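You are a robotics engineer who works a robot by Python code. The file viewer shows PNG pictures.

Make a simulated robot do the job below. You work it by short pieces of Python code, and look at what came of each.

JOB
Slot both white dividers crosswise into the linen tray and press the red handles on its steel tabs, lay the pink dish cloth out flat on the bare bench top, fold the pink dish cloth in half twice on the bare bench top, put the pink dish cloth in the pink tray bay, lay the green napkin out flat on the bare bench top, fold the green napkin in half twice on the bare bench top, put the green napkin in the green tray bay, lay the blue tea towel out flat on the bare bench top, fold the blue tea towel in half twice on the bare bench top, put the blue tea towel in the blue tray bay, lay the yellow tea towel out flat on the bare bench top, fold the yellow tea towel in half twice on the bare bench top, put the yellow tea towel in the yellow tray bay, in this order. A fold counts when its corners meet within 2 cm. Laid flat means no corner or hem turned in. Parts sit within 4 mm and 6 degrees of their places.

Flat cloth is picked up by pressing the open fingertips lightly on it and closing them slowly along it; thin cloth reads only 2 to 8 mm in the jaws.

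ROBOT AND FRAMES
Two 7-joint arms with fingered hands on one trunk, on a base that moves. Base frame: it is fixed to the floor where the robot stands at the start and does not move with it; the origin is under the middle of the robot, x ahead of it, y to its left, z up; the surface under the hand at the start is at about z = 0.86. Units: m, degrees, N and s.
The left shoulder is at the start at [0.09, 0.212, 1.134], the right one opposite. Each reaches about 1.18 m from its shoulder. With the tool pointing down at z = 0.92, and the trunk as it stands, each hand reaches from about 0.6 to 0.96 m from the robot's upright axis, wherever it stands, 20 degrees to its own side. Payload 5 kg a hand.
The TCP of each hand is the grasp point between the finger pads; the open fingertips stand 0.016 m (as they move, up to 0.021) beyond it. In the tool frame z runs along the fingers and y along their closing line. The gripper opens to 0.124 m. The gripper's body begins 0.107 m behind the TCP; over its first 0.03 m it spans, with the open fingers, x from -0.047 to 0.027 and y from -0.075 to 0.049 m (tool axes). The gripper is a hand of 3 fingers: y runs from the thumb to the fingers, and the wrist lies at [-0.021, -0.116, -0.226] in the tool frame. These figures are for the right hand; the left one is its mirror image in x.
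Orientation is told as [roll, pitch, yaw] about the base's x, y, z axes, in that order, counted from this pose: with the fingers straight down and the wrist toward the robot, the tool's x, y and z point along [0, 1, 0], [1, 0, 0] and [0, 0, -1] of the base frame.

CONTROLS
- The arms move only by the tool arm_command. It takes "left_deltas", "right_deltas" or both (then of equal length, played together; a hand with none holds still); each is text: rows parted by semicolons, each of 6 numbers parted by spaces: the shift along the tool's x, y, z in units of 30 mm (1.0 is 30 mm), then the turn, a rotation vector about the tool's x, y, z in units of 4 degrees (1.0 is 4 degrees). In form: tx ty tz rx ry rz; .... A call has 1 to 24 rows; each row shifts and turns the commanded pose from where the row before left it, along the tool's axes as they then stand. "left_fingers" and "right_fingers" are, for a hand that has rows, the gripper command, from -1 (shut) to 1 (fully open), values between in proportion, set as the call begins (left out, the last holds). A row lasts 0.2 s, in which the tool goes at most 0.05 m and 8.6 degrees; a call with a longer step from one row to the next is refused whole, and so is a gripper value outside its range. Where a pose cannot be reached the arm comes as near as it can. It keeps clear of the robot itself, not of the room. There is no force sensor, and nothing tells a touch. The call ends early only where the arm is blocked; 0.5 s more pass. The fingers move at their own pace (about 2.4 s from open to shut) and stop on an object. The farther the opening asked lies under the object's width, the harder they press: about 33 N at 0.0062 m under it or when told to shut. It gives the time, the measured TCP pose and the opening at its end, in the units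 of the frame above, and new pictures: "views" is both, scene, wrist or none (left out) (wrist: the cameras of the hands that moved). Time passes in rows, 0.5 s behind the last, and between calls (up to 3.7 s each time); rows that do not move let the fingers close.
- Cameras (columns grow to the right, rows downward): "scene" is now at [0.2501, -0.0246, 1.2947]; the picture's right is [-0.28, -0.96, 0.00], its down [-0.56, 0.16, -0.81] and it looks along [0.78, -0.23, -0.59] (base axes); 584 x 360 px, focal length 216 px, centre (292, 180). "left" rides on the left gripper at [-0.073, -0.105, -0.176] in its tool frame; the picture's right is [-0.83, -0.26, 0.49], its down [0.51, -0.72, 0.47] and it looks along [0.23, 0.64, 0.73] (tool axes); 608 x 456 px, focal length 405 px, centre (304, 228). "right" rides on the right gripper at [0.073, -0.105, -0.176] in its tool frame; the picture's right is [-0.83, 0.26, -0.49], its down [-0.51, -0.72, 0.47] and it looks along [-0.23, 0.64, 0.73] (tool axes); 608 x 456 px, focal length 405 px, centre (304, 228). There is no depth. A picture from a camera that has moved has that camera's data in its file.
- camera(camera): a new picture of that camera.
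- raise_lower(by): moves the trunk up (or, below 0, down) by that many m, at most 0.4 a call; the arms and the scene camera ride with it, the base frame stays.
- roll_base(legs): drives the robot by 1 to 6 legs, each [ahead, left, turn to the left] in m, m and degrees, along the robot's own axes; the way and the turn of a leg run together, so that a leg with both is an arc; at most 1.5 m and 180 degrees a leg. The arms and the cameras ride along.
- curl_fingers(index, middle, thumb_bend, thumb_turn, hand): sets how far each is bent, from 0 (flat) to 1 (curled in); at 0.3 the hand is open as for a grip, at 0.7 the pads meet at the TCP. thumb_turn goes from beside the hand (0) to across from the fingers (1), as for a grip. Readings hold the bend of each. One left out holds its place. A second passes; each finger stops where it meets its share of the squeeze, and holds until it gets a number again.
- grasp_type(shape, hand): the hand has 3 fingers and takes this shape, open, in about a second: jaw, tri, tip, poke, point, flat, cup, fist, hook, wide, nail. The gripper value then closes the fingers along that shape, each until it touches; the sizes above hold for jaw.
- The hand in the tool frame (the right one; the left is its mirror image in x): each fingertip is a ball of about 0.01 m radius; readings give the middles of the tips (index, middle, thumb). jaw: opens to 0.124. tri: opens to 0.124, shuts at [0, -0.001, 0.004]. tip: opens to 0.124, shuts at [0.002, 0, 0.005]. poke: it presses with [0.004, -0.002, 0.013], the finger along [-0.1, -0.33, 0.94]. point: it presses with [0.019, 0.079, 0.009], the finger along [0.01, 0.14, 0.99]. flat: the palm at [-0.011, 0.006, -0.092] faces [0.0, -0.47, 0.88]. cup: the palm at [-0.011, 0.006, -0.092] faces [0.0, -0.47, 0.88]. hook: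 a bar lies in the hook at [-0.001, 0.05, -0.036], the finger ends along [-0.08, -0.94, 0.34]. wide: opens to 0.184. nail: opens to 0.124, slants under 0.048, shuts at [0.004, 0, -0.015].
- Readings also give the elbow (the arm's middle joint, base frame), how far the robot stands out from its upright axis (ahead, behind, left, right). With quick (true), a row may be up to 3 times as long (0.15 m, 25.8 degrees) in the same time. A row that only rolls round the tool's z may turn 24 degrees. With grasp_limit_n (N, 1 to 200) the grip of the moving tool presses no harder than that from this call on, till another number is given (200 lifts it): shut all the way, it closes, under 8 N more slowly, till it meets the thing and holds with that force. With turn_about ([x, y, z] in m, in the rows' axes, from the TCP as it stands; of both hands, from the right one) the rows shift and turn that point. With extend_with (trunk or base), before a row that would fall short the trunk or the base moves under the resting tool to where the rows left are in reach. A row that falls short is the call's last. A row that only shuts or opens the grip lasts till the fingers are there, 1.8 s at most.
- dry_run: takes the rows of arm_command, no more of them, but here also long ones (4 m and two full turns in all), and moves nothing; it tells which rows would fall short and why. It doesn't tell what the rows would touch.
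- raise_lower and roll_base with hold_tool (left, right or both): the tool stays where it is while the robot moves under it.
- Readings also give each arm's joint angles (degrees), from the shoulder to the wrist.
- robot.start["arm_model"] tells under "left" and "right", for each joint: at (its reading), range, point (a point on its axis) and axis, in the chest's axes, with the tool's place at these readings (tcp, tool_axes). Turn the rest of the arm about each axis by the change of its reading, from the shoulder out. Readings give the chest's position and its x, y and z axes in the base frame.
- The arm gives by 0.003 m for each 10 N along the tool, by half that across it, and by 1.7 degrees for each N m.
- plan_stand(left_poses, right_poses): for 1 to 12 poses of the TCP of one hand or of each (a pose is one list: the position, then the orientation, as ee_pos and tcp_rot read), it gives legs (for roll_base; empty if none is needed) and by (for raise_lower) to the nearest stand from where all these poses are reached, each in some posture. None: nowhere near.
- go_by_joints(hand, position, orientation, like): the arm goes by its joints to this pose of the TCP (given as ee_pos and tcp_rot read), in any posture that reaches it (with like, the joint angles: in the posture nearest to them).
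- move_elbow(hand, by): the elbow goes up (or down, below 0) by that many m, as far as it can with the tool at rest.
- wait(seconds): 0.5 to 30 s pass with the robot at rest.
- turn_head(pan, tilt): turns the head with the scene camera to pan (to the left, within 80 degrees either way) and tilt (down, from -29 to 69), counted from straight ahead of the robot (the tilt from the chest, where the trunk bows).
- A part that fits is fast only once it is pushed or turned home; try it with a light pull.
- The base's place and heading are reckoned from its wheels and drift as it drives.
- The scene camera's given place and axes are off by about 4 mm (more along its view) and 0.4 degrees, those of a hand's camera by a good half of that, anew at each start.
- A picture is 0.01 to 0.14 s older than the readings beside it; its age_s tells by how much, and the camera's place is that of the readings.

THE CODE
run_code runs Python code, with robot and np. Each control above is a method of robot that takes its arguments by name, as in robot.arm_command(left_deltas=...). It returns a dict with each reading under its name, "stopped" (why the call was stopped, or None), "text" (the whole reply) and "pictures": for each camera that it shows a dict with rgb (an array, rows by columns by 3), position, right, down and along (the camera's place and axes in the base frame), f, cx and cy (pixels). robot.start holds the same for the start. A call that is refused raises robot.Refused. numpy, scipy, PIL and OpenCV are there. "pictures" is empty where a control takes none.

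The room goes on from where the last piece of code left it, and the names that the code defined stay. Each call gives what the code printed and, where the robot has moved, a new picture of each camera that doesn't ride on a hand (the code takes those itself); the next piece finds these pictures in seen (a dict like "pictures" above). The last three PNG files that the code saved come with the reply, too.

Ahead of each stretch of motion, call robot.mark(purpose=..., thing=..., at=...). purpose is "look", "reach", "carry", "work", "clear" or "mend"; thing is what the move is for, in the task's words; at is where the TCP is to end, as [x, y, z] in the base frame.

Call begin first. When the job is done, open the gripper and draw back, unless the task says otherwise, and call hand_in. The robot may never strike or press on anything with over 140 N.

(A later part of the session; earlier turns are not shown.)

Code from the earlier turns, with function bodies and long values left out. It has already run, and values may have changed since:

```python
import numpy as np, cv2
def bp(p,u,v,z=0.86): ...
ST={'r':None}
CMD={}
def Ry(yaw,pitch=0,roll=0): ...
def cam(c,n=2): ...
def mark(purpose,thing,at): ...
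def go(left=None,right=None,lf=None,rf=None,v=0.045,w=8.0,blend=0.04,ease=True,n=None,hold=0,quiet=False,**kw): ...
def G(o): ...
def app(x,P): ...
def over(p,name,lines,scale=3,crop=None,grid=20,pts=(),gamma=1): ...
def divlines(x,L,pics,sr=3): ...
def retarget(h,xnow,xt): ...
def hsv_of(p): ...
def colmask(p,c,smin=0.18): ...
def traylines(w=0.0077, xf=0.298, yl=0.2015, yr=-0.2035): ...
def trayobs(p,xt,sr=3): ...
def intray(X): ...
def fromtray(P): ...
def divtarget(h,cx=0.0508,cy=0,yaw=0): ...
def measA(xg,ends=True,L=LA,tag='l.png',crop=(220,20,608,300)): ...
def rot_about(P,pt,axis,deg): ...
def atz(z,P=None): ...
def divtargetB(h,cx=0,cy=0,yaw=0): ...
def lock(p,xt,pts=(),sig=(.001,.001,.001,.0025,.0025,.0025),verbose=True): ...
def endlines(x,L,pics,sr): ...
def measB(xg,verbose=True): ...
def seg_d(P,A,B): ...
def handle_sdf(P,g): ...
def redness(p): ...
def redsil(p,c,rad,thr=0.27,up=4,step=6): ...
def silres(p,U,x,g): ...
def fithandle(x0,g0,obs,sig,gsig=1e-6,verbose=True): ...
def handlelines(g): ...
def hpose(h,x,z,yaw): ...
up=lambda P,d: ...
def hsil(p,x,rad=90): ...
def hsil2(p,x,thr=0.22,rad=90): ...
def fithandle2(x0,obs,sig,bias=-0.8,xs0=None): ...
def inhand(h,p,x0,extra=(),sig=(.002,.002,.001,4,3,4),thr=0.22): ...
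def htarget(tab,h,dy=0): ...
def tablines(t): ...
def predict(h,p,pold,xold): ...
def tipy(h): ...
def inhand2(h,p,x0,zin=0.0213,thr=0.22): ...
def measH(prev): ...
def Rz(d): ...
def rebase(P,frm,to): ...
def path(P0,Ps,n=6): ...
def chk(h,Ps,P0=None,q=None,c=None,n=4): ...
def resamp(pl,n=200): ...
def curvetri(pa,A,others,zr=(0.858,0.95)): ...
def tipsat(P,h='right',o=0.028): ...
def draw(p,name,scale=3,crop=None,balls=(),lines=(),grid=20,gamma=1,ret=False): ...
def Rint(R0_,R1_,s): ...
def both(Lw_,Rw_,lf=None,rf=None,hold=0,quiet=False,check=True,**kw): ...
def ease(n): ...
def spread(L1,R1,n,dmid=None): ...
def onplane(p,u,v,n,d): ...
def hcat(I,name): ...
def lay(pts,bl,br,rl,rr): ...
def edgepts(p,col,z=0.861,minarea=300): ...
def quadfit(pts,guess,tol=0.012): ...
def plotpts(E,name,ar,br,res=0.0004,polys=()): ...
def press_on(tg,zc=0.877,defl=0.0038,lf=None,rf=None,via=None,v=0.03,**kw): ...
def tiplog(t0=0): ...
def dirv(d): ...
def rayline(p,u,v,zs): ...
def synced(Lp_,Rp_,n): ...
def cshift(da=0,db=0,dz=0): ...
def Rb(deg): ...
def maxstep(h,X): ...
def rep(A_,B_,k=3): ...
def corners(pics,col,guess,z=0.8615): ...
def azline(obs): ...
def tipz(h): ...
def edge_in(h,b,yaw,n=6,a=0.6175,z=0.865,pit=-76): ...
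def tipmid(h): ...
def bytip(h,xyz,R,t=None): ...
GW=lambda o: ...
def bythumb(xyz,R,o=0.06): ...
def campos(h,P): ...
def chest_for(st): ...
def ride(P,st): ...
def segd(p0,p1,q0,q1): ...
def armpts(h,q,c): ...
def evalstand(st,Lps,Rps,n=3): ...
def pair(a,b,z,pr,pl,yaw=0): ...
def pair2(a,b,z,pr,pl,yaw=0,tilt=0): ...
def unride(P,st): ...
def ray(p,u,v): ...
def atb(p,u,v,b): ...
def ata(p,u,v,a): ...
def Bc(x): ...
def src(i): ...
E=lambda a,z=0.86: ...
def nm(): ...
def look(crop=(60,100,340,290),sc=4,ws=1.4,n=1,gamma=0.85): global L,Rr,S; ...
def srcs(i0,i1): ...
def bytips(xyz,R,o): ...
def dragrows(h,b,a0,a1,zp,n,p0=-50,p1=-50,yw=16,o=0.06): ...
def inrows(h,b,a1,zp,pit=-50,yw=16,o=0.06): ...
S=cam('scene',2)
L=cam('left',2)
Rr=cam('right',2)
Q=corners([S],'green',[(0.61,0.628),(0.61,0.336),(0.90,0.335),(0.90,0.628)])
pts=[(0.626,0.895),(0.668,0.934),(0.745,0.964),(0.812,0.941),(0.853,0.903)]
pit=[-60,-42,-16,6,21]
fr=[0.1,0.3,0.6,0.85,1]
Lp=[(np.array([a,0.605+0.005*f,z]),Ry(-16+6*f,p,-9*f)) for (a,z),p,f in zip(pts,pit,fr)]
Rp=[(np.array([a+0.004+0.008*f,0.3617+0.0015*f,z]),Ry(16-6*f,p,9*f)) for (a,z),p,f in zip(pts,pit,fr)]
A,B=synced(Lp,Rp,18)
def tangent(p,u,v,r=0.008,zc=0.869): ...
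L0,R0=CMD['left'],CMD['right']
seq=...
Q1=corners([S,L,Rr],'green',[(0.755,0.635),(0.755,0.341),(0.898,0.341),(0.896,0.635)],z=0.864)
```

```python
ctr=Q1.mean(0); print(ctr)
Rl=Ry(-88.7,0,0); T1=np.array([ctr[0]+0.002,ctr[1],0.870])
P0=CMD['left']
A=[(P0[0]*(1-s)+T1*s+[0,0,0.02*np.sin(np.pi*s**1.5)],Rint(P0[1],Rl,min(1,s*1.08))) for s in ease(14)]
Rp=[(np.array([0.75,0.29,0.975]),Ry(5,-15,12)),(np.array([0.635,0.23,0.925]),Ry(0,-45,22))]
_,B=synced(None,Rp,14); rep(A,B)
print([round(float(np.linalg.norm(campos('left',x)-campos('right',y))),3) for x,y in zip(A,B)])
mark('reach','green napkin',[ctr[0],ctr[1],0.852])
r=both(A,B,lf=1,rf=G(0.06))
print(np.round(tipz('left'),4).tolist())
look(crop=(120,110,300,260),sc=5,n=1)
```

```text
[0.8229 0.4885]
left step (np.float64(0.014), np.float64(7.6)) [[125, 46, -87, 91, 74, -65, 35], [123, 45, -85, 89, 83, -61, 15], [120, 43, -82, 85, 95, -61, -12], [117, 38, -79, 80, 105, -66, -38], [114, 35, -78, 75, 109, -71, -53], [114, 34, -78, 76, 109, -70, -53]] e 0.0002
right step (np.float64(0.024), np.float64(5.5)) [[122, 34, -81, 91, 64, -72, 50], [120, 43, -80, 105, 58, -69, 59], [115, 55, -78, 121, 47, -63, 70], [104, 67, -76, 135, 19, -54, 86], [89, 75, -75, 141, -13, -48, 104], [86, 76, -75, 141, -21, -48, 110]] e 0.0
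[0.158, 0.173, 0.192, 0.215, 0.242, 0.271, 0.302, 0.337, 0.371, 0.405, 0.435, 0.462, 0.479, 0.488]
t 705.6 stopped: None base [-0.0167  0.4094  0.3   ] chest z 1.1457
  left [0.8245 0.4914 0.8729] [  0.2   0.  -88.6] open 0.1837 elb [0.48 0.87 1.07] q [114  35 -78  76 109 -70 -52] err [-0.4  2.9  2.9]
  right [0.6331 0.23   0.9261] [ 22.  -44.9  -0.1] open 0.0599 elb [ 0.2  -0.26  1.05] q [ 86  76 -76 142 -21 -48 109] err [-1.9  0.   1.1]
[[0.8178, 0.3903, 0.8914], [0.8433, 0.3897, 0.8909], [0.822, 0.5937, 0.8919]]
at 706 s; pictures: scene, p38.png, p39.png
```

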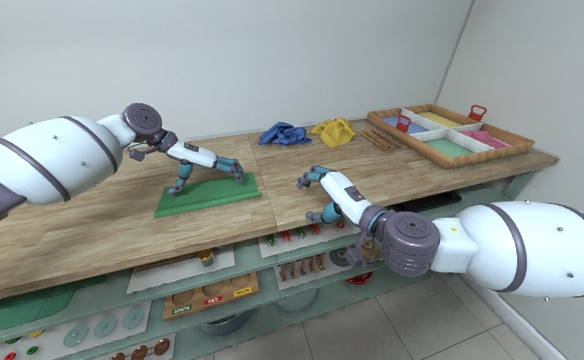

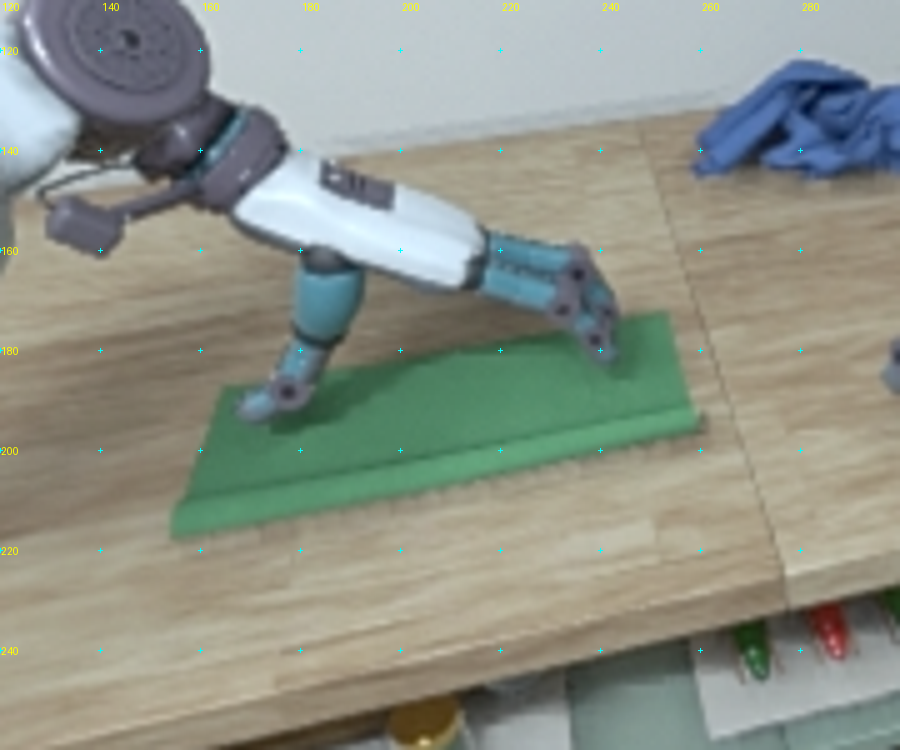

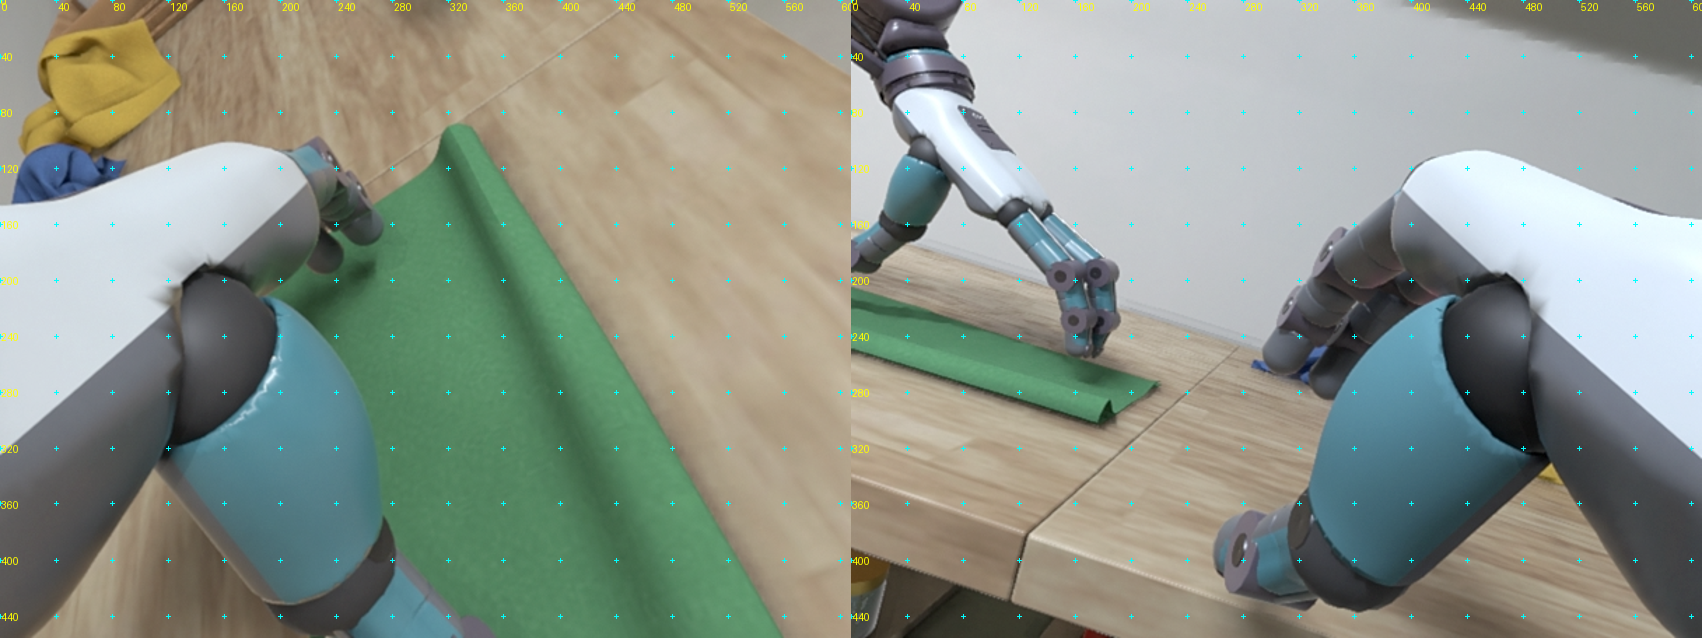

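```python
mark('work','green napkin',[0.778,0.48,0.85])
P0=CMD['left']; zp=0.8495
A=[(np.r_[P0[0][:2]-[0,0.002],0.858],P0[1]),(np.r_[P0[0][:2]-[0,0.002],zp],P0[1])]
for s in ease(16):
    A.append((np.array([P0[0][0]+(0.778-P0[0][0])*s**3,P0[0][1]-0.002-0.008*s,zp]),Ry(-88.7*(1-s),0,0)))
rep(A,None,6)
r=both(A,None)
print(np.round(tipz('left'),4).tolist())
look(crop=(120,130,300,280),sc=5,n=2)
Q2=corners([S,L,Rr],'green',[(0.63,0.55),(0.63,0.408),(0.925,0.408),(0.925,0.55)],z=0.864)
```

```text
left step (np.float64(0.012), np.float64(6.9)) [[113, 34, -78, 75, 109, -69, -53], [114, 39, -83, 86, 96, -56, -22], [118, 41, -90, 101, 61, -58, 43], [118, 39, -90, 107, 49, -75, 73]] e 0.0002
t 709.7 stopped: None base [-0.0168  0.4095  0.3   ] chest z 1.1452
  left [0.7776 0.4788 0.8528] [-0.4 -0.2  0.1] open 0.1838 elb [0.46 0.9  1.09] q [117  40 -88 108  49 -76  73] err [-0.4  0.3  3.3]
  right [0.6331 0.2314 0.9261] [ 22.  -44.9  -0.1] open 0.0599 elb [ 0.2  -0.26  1.05] q [ 87  76 -76 142 -20 -48 109] err [-1.9  1.4  1.1]
[[0.8784, 0.47, 0.8717], [0.8794, 0.4937, 0.8709], [0.6743, 0.4784, 0.8727]]
[[0.6291, 0.5543], [0.6208, 0.4072], [0.9228, 0.4032], [0.919, 0.5344]] [np.int64(55), np.int64(607), np.int64(66), np.int64(121)] sides [0.147 0.302 0.131 0.291]
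at 710 s; pictures: scene, p0.png, p1.png
```

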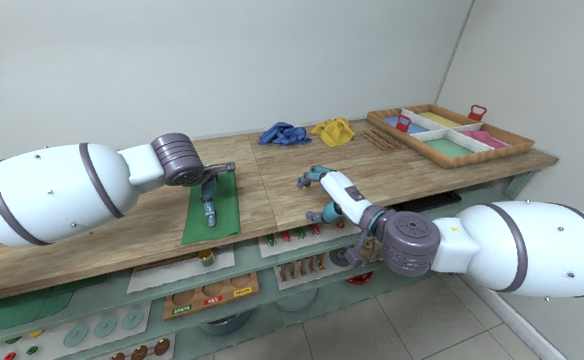

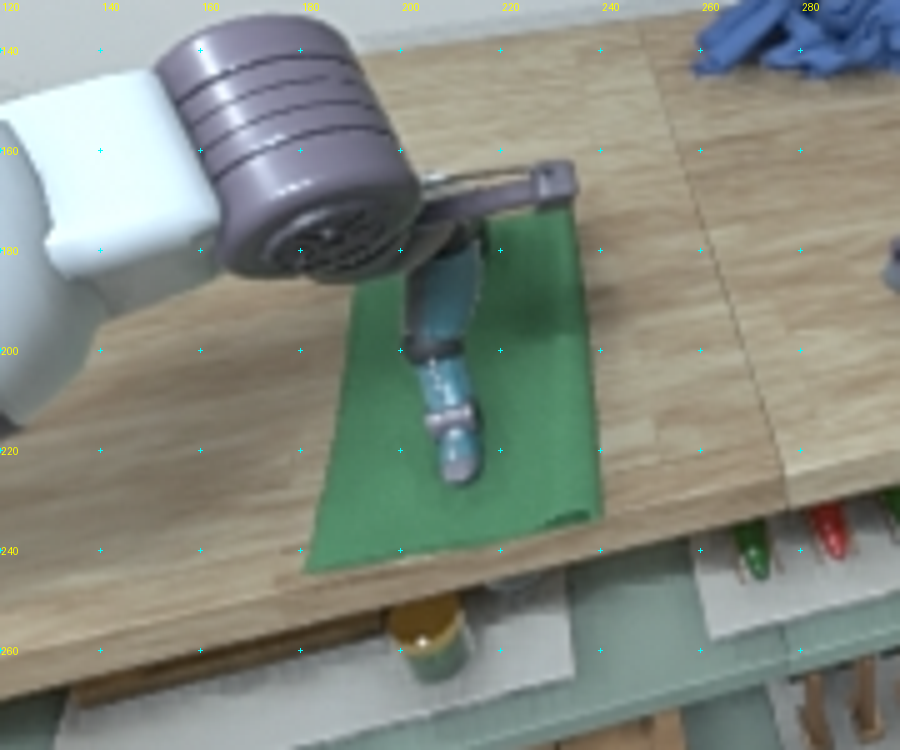

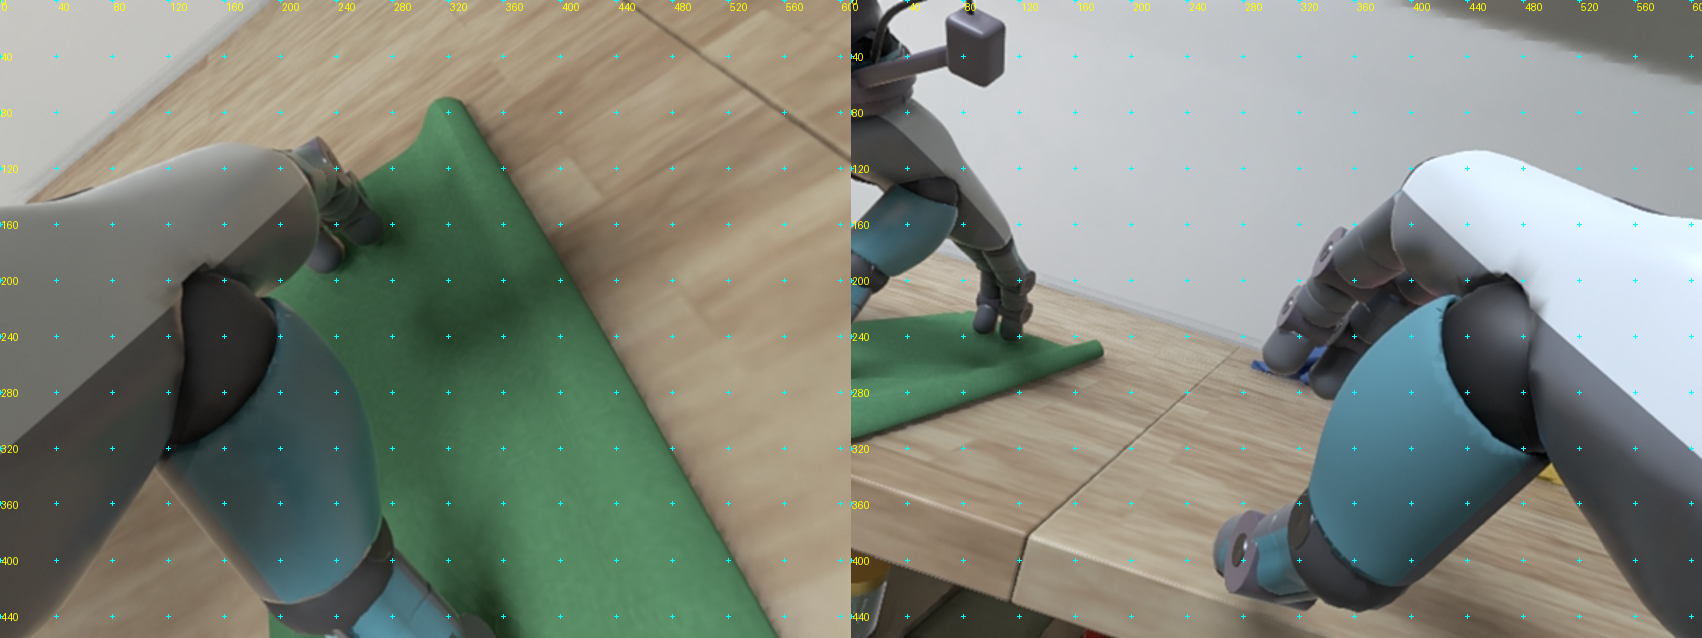

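```python
print('near L',np.round(bp(S,181,244.3,0.862),4),'near R',np.round(bp(S,240.5,233.3,0.864),4),'far R',np.round(bp(L,330,72,0.872),4))
mark('work','green napkin',[0.754,0.478,0.85])
P0=CMD['left']
A=[(P0[0]+np.array([-0.024*s,0.0*s,0]),Ry(0.6*s,0,0)) for s in (0.3,0.75,1.0,1.0)]
A+=[(A[-1][0]+[0,0,dz_],A[-1][1]) for dz_ in (0.008,0.025,0.05)]
r=both(A,None,quiet=True)
mark('reach','green napkin',[0.617,0.528,0.868])
RL6=Ry(0,-65,-22); RR6=Ry(0,-65,22)
Lp=[(np.array([0.70,0.51,0.955]),Ry(0,-20,-10)),(np.array([0.622,0.535,0.925]),Ry(0,-48,-20)),bythumb([0.580,0.531,0.832],RL6)]
Rp=[(np.array([0.622,0.29,0.92]),Ry(0,-52,22)),(np.array([0.608,0.375,0.90]),Ry(0,-59,22)),bythumb([0.581,0.428,0.832],RR6)]
A,_=synced(Lp,None,14); _,B=synced(None,Rp,14); rep(A,B,6)
for i,(P,Q_) in enumerate(zip(A,B)):
    o=max(0.06,0.184-0.06*0.2*i); T=tipsat(P,'left',o); U=tipsat(Q_,'right',0.06); print(round(o,3),np.round(T[2],3),np.round(T[1],3),'|',np.round(U[2],3),np.round(U[1],3),round(float(np.linalg.norm(campos('left',P)-campos('right',Q_))),3))
S=cam('scene',3); draw(S,nm(),scale=6,crop=(140,140,280,280),grid=10,gamma=0.8)
```

```text
near L [0.6337 0.5552 0.862 ] near R [0.6243 0.4121 0.864 ] far R [0.9151 0.4037 0.872 ]
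left step (np.float64(0.022), np.float64(7.0)) [[120, 42, -87, 114, 51, -79, 75], [111, 61, -85, 139, 15, -67, 92], [82, 67, -90, 139, -59, -63, 120], [80, 66, -91, 137, -65, -64, 122]] e 0.0012
right step (np.float64(0.019), np.float64(1.8)) [[86, 75, -76, 142, -23, -49, 110], [80, 60, -79, 142, -39, -62, 105], [75, 46, -84, 135, -57, -68, 103], [74, 45, -84, 134, -59, -69, 103]] e 0.0
0.184 [0.646 0.482 0.901] [0.851 0.499 0.907] | [0.606 0.24  0.893] [0.668 0.226 0.946] 0.292
0.172 [0.645 0.487 0.907] [0.837 0.503 0.923] | [0.605 0.251 0.892] [0.665 0.237 0.946] 0.286
0.16 [0.643 0.493 0.914] [0.822 0.508 0.94 ] | [0.602 0.265 0.89 ] [0.662 0.251 0.946] 0.28
0.148 [0.639 0.5   0.921] [0.804 0.515 0.957] | [0.6   0.281 0.888] [0.658 0.267 0.945] 0.272
0.136 [0.633 0.506 0.925] [0.783 0.522 0.97 ] | [0.598 0.298 0.885] [0.654 0.284 0.944] 0.262
0.124 [0.624 0.514 0.924] [0.759 0.529 0.978] | [0.596 0.316 0.882] [0.65  0.302 0.943] 0.244
0.112 [0.614 0.522 0.918] [0.731 0.536 0.98 ] | [0.594 0.334 0.878] [0.646 0.32  0.94 ] 0.222
0.1 [0.603 0.528 0.908] [0.704 0.542 0.975] | [0.592 0.352 0.873] [0.643 0.338 0.936] 0.199
0.088 [0.595 0.532 0.895] [0.678 0.546 0.965] | [0.59  0.369 0.866] [0.639 0.355 0.931] 0.177
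0.076 [0.589 0.534 0.882] [0.658 0.549 0.951] | [0.588 0.385 0.859] [0.635 0.371 0.925] 0.157
0.064 [0.586 0.535 0.87 ] [0.642 0.549 0.934] | [0.586 0.399 0.851] [0.632 0.385 0.919] 0.138
0.06 [0.584 0.534 0.856] [0.633 0.548 0.921] | [0.584 0.411 0.844] [0.628 0.397 0.912] 0.122
0.06 [0.581 0.532 0.842] [0.626 0.546 0.91 ] | [0.582 0.42  0.837] [0.625 0.406 0.907] 0.11
0.06 [0.58  0.531 0.832] [0.621 0.545 0.902] | [0.581 0.428 0.832] [0.622 0.414 0.902] 0.102
at 712 s; pictures: scene, p2.png
```

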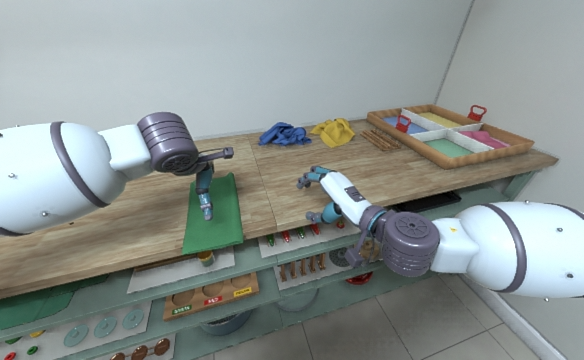

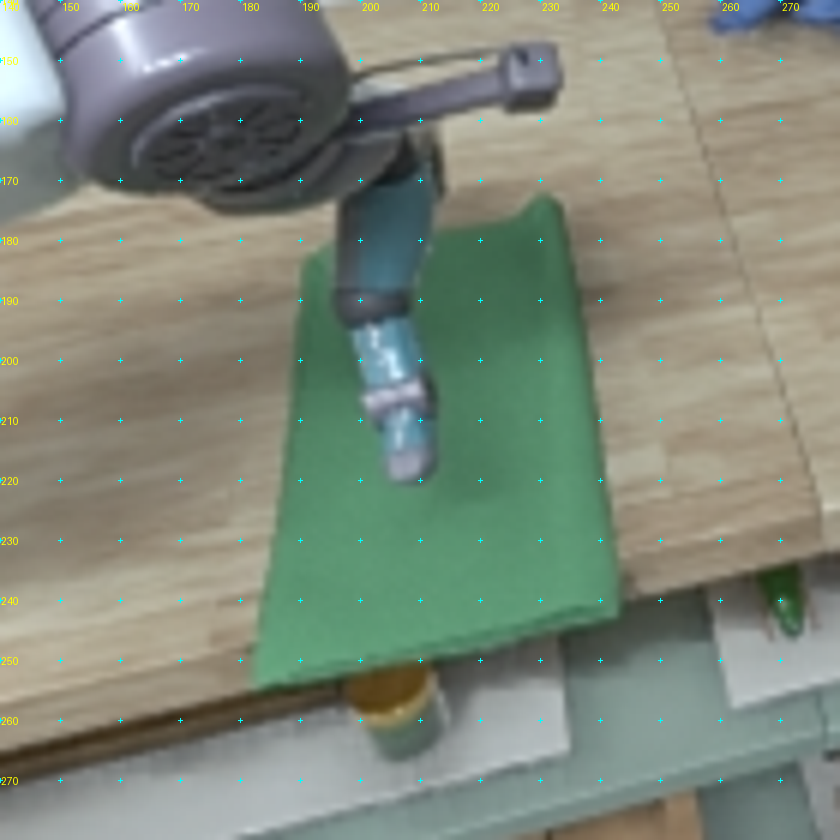

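```python
A2=A+[bythumb([0.592,0.531,0.827],RL6),bythumb([0.603,0.531,0.828],RL6)]
B2=B+[bythumb([0.594,0.430,0.827],RR6),bythumb([0.606,0.430,0.828],RR6)]
r=both(A2,B2,lf=GW(0.06))
for h in ('left','right'): print(h,np.round(tipz(h),4).tolist())
S=cam('scene',2); L=cam('left',2); Rr=cam('right',2)
draw(S,nm(),scale=6,crop=(140,150,280,290),grid=10,gamma=0.8)
hcat([draw(L,None,scale=2.8,crop=(230,160,550,440),gamma=0.6,grid=20,ret=True),draw(Rr,None,scale=2.8,crop=(58,160,378,440),gamma=0.6,grid=20,ret=True)],nm())
```

```text
t 715.3 stopped: None base [-0.0168  0.4094  0.3   ] chest z 1.1454
  left [0.6153 0.533  0.8662] [-21.8 -65.   -0.1] open 0.06 elb [0.25 1.03 0.98] q [ 83  65 -92 134 -64 -63 123] err [-2.5  0.9 -0.1]
  right [0.6182 0.4283 0.8689] [ 21.6 -64.6   0.3] open 0.0599 elb [ 0.32 -0.11  0.87] q [ 76  45 -84 132 -58 -67 104] err [-2.6 -0.6  2.6]
left [[0.6338, 0.5235, 0.9016], [0.6414, 0.5451, 0.8975], [0.6025, 0.531, 0.8275]]
right [[0.6362, 0.4385, 0.9029], [0.6448, 0.4155, 0.9008], [0.6041, 0.4292, 0.8304]]
at 715 s; pictures: scene, p3.png, p4.png
```

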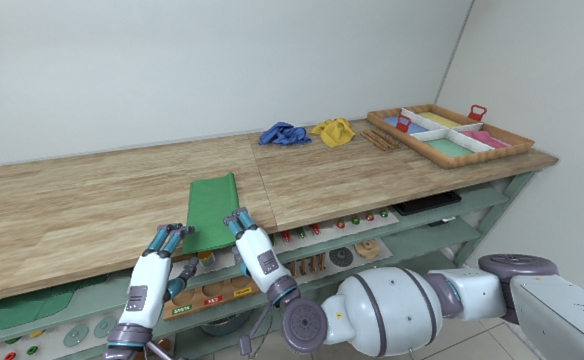

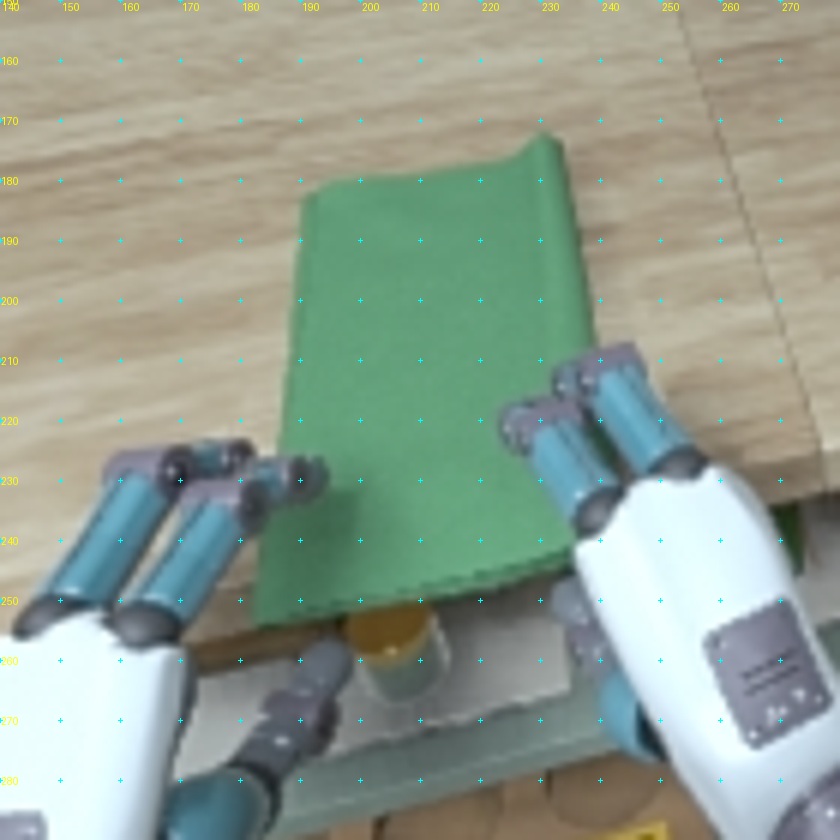

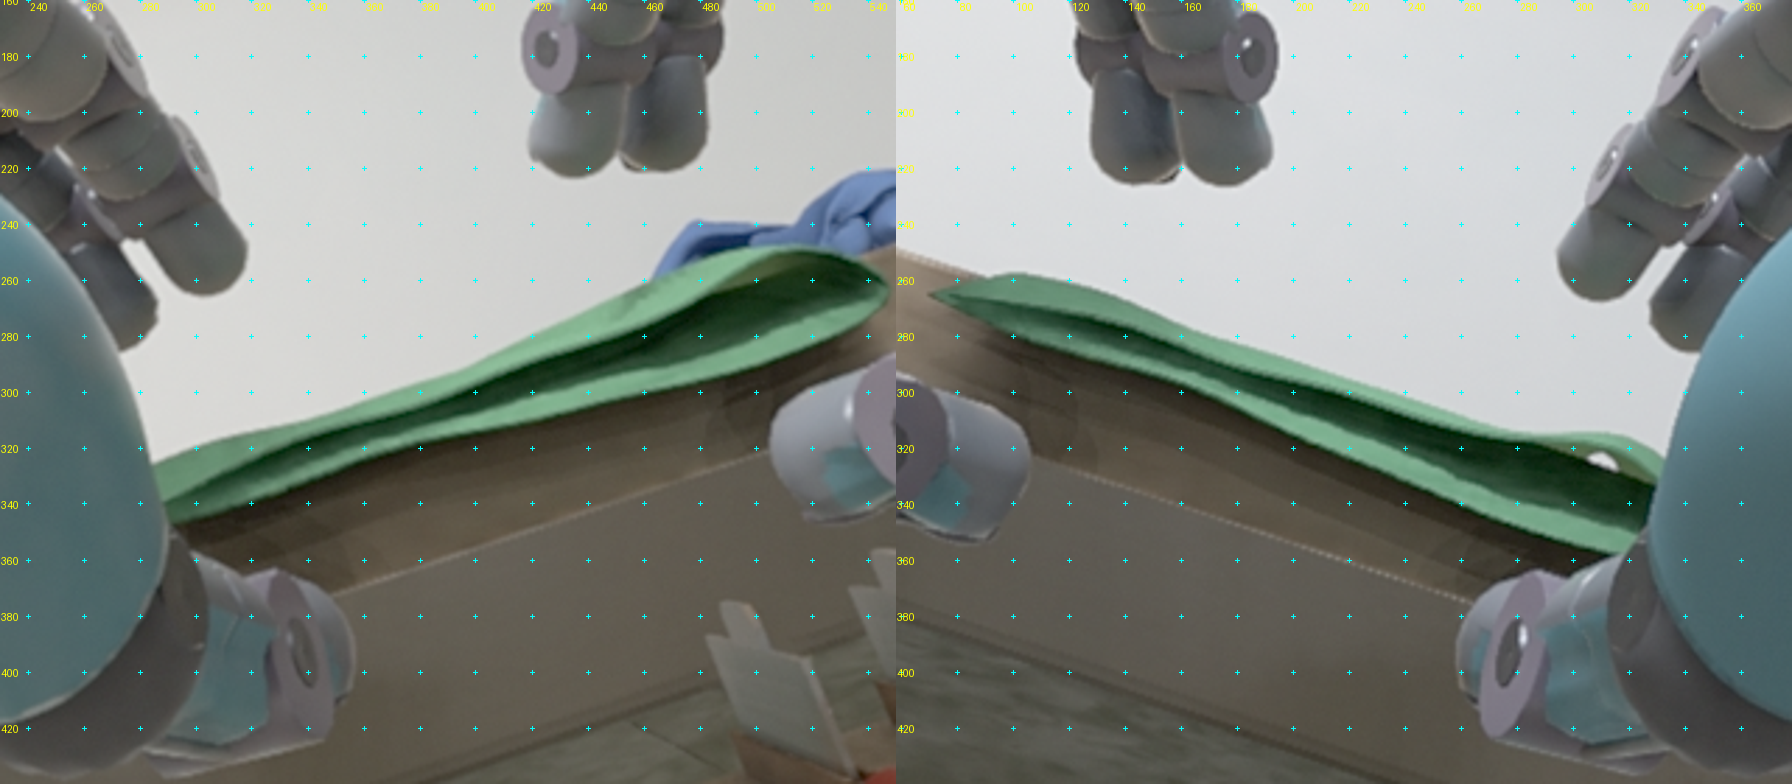

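```python
L0,R0=CMD['left'],CMD['right']
A=[(L0[0]+[da,0,dz],L0[1]) for da,dz in [(0.005,0),(0.006,0.001),(0.005,0.002),(0.004,0.003),(0.003,0.004),(0.002,0.004),(0.002,0.005),(0.001,0.006),(0.0,0.007)]]
B=[(R0[0]+[da,0,dz],R0[1]) for da,dz in [(0.002,0),(0.002,0),(0.002,0),(0.001,0),(0.001,0.001),(0.0,0.001),(0.0,0.002),(-0.001,0.003),(-0.002,0.004)]]
r=both(A,B,lf=-1,rf=-1,grasp_limit_n=12)
for h in ('left','right'): print(h,np.round(tipz(h),4).tolist(),ST['r'][h+'_bend'])
S=cam('scene',2); L=cam('left',2); Rr=cam('right',2)
draw(S,nm(),scale=6,crop=(140,150,280,290),grid=10,gamma=0.8)
hcat([draw(L,None,scale=2.8,crop=(230,160,550,440),gamma=0.6,grid=20,ret=True),draw(Rr,None,scale=2.8,crop=(58,160,378,440),gamma=0.6,grid=20,ret=True)],nm())
```

```text
t 717.7 stopped: None base [-0.0169  0.4095  0.3   ] chest z 1.1463
  left [0.6167 0.5325 0.8729] [-21.8 -65.   -0.2] open 0.0002 elb [0.25 1.04 0.98] q [ 83  65 -91 135 -64 -63 123] err [-1.1  0.3 -0.4]
  right [0.6161 0.4306 0.8706] [ 21.9 -64.8   0.2] open 0.0 elb [ 0.32 -0.11  0.86] q [ 75  44 -84 132 -58 -68 103] err [-2.7  1.8  0.3]
left [[0.6209, 0.5229, 0.8785], [0.6293, 0.5449, 0.8749], [0.6147, 0.5309, 0.8597]] [0.7, 0.7, 0.69, 1.0]
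right [[0.6211, 0.4403, 0.8759], [0.6292, 0.4187, 0.8734], [0.6132, 0.4324, 0.8559]] [0.7, 0.7, 0.69, 1.0]
at 720 s; pictures: scene, p5.png, p6.png
```

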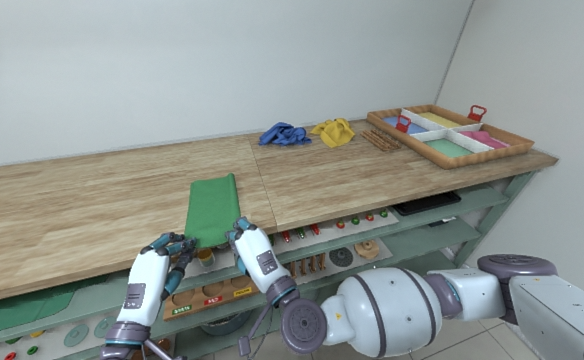

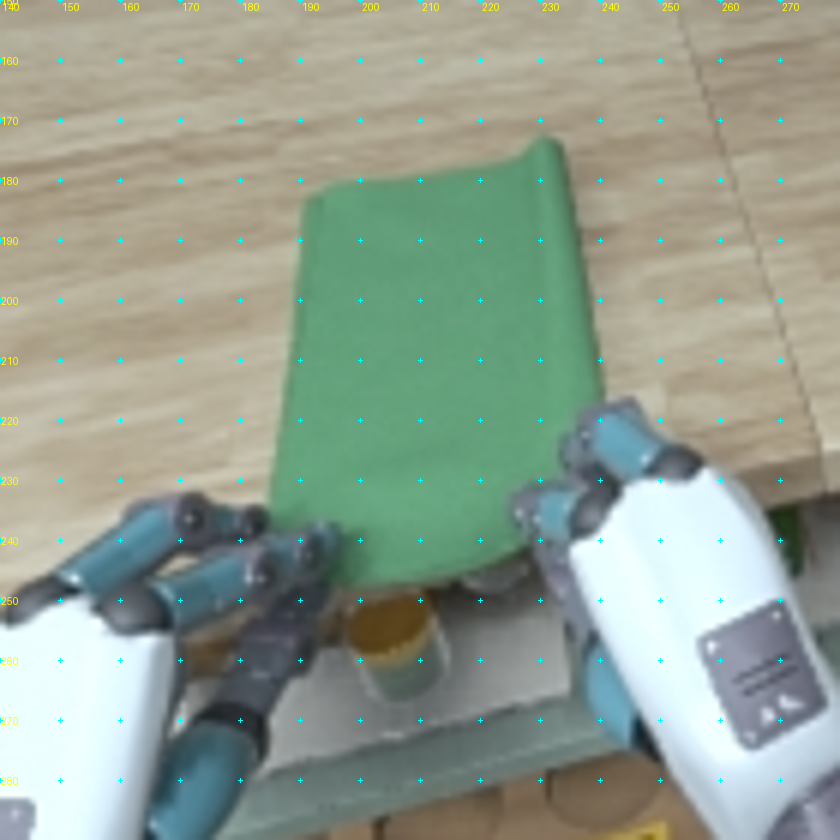

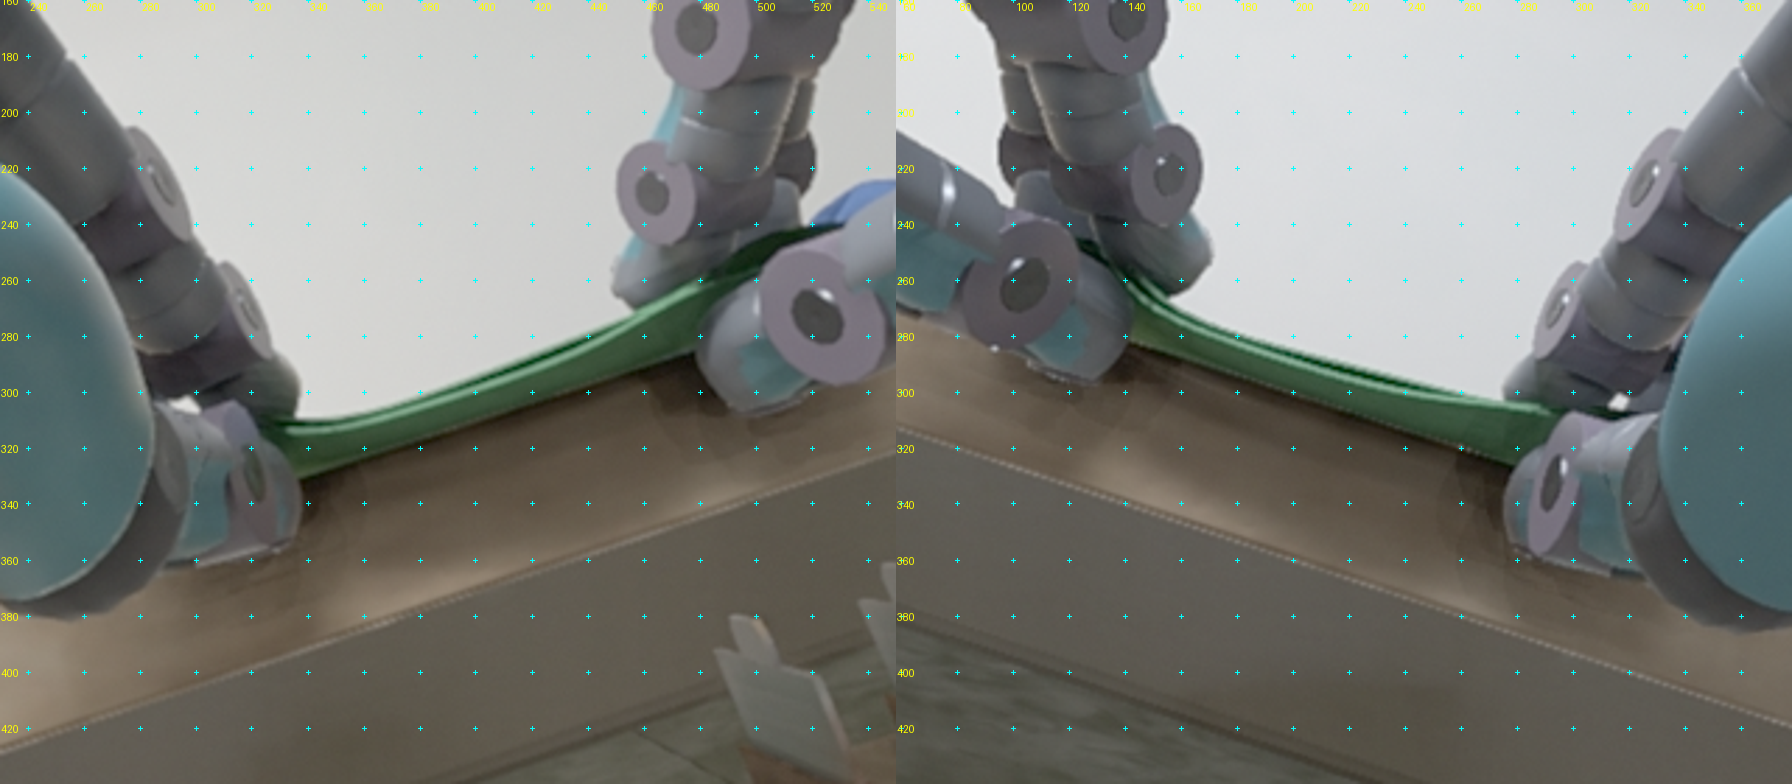

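```python
print([np.round(bp(S,u,v,0.865),4)[:2].tolist() for u,v in [(190.6,182.7),(200,180),(222,177.3)]],np.round(bp(S,233.7,175,0.870),4),np.round(bp(S,240.5,216,0.868),4),np.round(bp(S,185,234,0.864),4))
mark('work','green napkin',[0.862,0.425,0.905])
pts=[(0.626,0.897),(0.668,0.936),(0.745,0.966),(0.812,0.944),(0.860,0.907)]
pit=[-60,-42,-14,9,24]; fr=[0.1,0.3,0.6,0.85,1]
Lp=[(np.array([a+0.004*f,0.5325-0.003*f,z]),Ry(0,p,-22)) for (a,z),p,f in zip(pts,pit,fr)]
Rp=[(np.array([a+0.001-0.002*f,0.4288-0.004*f,z]),Ry(0,p,22)) for (a,z),p,f in zip(pts,pit,fr)]
A,B=synced(Lp,Rp,18); rep(A,B,6)
print([round(float(np.linalg.norm(campos('left',x)-campos('right',y))),3) for x,y in zip(A,B)][::4])
```

```text
[[0.894, 0.5528], [0.901, 0.523], [0.8953, 0.4499]] [0.8901 0.4094 0.87  ] [0.6838 0.4059 0.868 ] [0.6646 0.5488 0.864 ]
left step (np.float64(0.021), np.float64(7.0)) [[84, 65, -91, 136, -59, -62, 121], [108, 65, -86, 135, 7, -53, 99], [126, 49, -90, 101, 76, -58, 65], [124, 37, -90, 77, 95, -68, 49]] e 0.0
right step (np.float64(0.021), np.float64(7.0)) [[77, 45, -83, 133, -54, -67, 102], [95, 43, -72, 133, 5, -72, 90], [109, 34, -67, 100, 61, -75, 71], [111, 25, -67, 76, 75, -80, 58]] e 0.0
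[0.1, 0.1, 0.101, 0.101, 0.101]
at 720 s; pictures: none, as the robot has not moved
```

```python
Lp=[(np.array([a+0.009*f,0.5325+0.002*f,z]),Ry(0,p,-22)) for (a,z),p,f in zip(pts,pit,fr)]
Rp=[(np.array([a+0.001+0.001*f,0.4288+0.0005*f,z]),Ry(0,p,22)) for (a,z),p,f in zip(pts,pit,fr)]
A,B=synced(Lp,Rp,18)
r=both(A,B)
look(crop=(150,130,270,240),sc=8,n=2)
```

```text
t 728.8 stopped: None base [-0.0168  0.4095  0.3   ] chest z 1.1475
  left [0.8697 0.5342 0.9078] [-22.2  24.   -0.1] open 0.0002 elb [0.47 0.88 1.14] q [124  37 -90  76  95 -68  48] err [ 0.7 -0.3  0.8]
  right [0.8585 0.4321 0.9077] [22.3 23.9  0.3] open 0.0 elb [0.52 0.03 1.04] q [110  24 -66  76  74 -81  58] err [-3.5  2.8  0.7]
at 732 s; pictures: scene, p7.png, p8.png
```

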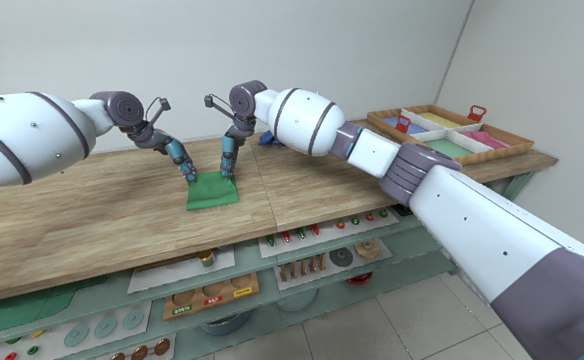

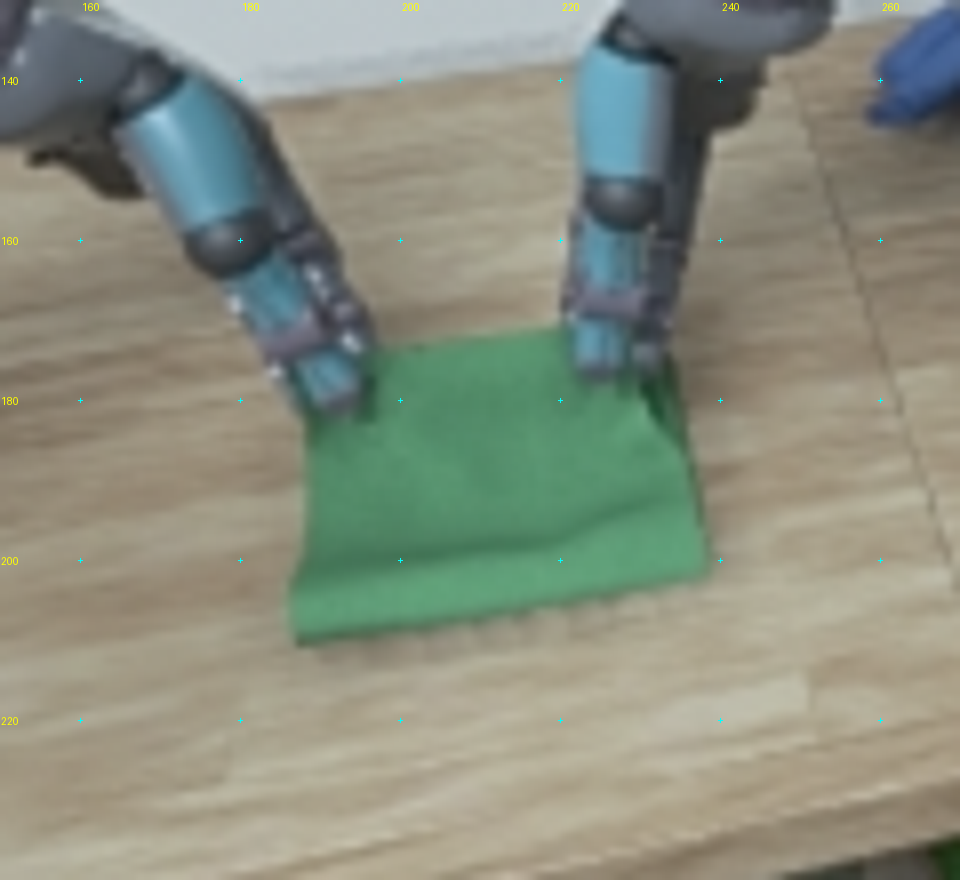

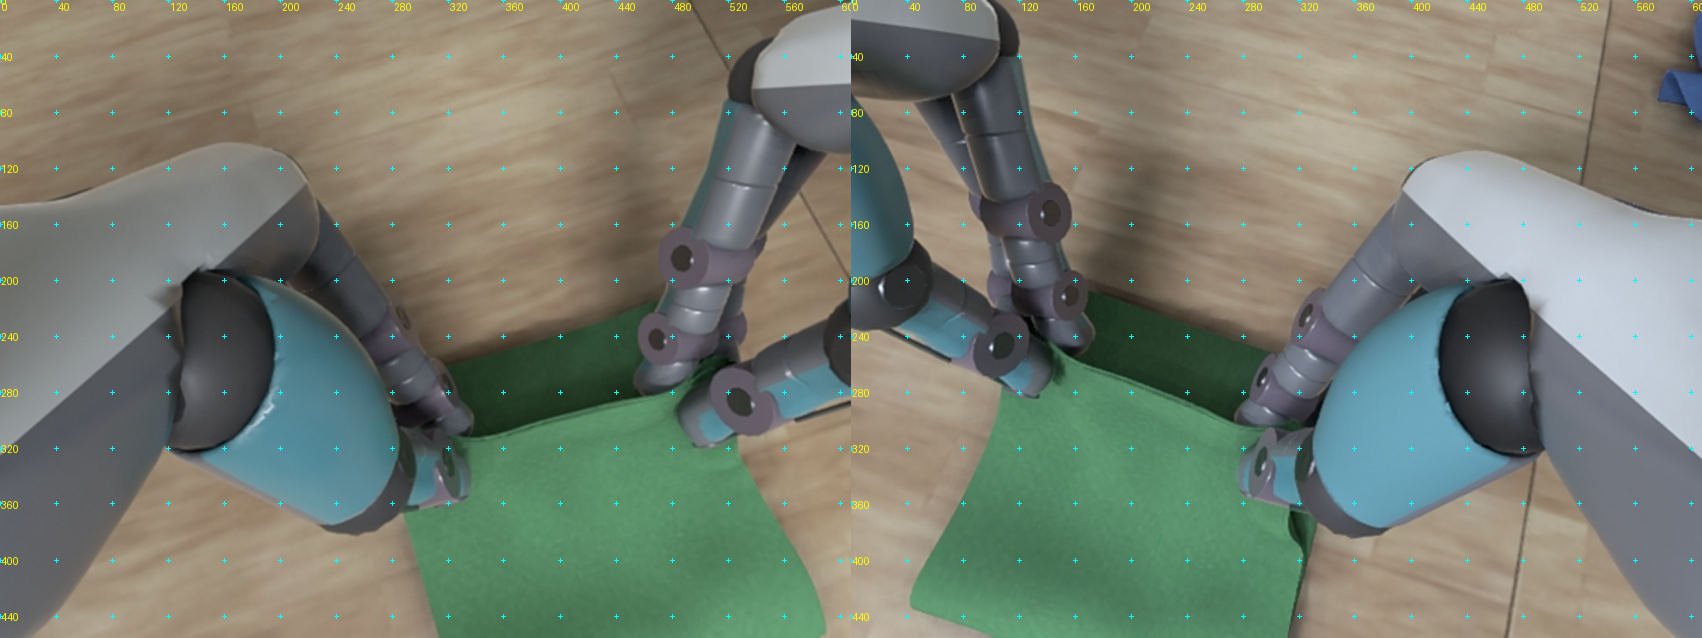

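```python
print('S crease',[tangent(S,u,v,0.009,0.870).tolist() for u,v in [(188,210.6),(213,206.8),(238,202.2)]])
print('R crease',[tangent(Rr,(u-851)/1.4,v/1.4,0.009,0.870).tolist() for u,v in [(913,608),(1015,637)]])
print('far L',[np.round(bp(L,u/1.4,v/1.4,0.864),4)[:2].tolist() for u,v in [(450,362),(650,305)]],'R',[np.round(bp(Rr,(u-851)/1.4,v/1.4,0.864),4)[:2].tolist() for u,v in [(1090,292),(1268,355)]])
print('top hem'); _=curvetri(L,[(345,312),(400,298),(450,286),(480,280)],[(Rr,[((u-851)/1.4,v/1.4) for u,v in [(1055,350),(1085,368),(1140,385),(1200,410),(1250,428),(1300,428)]])],(0.87,0.94))
print('sides'); _=curvetri(S,[(188.3,184),(188,193),(187.5,199)],[(Rr,[((u-851)/1.4,v/1.4) for u,v in [(1003,390),(990,450),(965,505),(935,555),(912,595)]])],(0.86,0.93))
_=curvetri(S,[(231.5,182),(235,186),(237,194)],[(L,[(u/1.4,v/1.4) for u,v in [(738,435),(745,470),(780,530),(810,580),(826,625)]])],(0.86,0.93))
```

```text
S crease [[0.7526, 0.5499], [0.7481, 0.4804], [0.7472, 0.4078]]
R crease [[0.7538, 0.5506], [0.7562, 0.508]]
far L [[0.9027, 0.5135], [0.9003, 0.4151]] R [[0.9003, 0.5397], [0.897, 0.4486]]
top hem
(345, 312) [0.862 0.516 0.929] 0.7
(400, 298) [0.864 0.476 0.87 ] 0.5
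(450, 286) [0.861 0.449 0.885] 0.0
(480, 280) [0.857 0.448 0.922] 0.1
sides
(188.3, 184) [0.845 0.548 0.895] 4.6
(188, 193) [0.837 0.556 0.866] 0.2
(187.5, 199) [0.766 0.543 0.897] 1.5
(231.5, 182) [0.825 0.418 0.888] 0.0
(235, 186) [0.823 0.41  0.872] 0.2
(237, 194) [0.776 0.407 0.875] 0.1
at 732 s; pictures: none, as the robot has not moved
```

```python
go(left=[(np.array([0.878,0.5335,0.902]),Ry(0,25,-22))],right=[(np.array([0.877,0.4270,0.903]),Ry(0,25,22))],n=2,quiet=True)
mark('clear','green napkin',[0.88,0.40,0.96])
L0,R0=CMD['left'],CMD['right']
seq=[((0,0,0),25),((0,0,0),24),((0,0,0),21),((0,0,0.001),18),((0,0,0.002),16),((0.002,0.001,0.005),14),((0.004,0.006,0.016),12),((0.004,0.016,0.034),9),((0.0,0.028,0.056),6)]
both([(L0[0]+np.array(d),Ry(0,p,-22)) for d,p in seq],[(R0[0]+np.array(d)*[1,-1,1],Ry(0,p,22)) for d,p in seq],lf=GW(0.085),rf=G(0.085))
S=cam('scene',4); L=cam('left',3); Rr=cam('right',3)
draw(S,nm(),scale=10,crop=(165,150,260,230),grid=10,gamma=0.8)
hcat([draw(L,None,scale=2.6,crop=(260,200,608,456),gamma=0.7,grid=20,ret=True),draw(Rr,None,scale=2.6,crop=(0,200,348,456),gamma=0.7,grid=20,ret=True)],nm())
Q3=corners([S,L,Rr],'green',[(0.755,0.552),(0.755,0.407),(0.90,0.408),(0.90,0.553)],z=0.866)
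```

```text
t 740.2 stopped: None base [-0.0169  0.4094  0.3   ] chest z 1.1465
  left [0.8759 0.5636 0.9614] [-21.9   5.8   0.1] open 0.0853 elb [0.43 0.94 1.15] q [126  46 -90  88  83 -56  53] err [-2.1  2.1  3.4]
  right [0.8726 0.3998 0.9613] [22.   6.1  0. ] open 0.0827 elb [ 0.49 -0.02  1.05] q [110  31 -65  88  63 -73  61] err [-4.4  0.8  2.3]
[[0.755, 0.5521], [0.755, 0.3996], [0.9018, 0.4093], [0.8986, 0.5563]] [np.int64(0), np.int64(185), np.int64(327), np.int64(213)] sides [0.152 0.147 0.147 0.144]
at 740 s; pictures: scene, p9.png, p10.png
```

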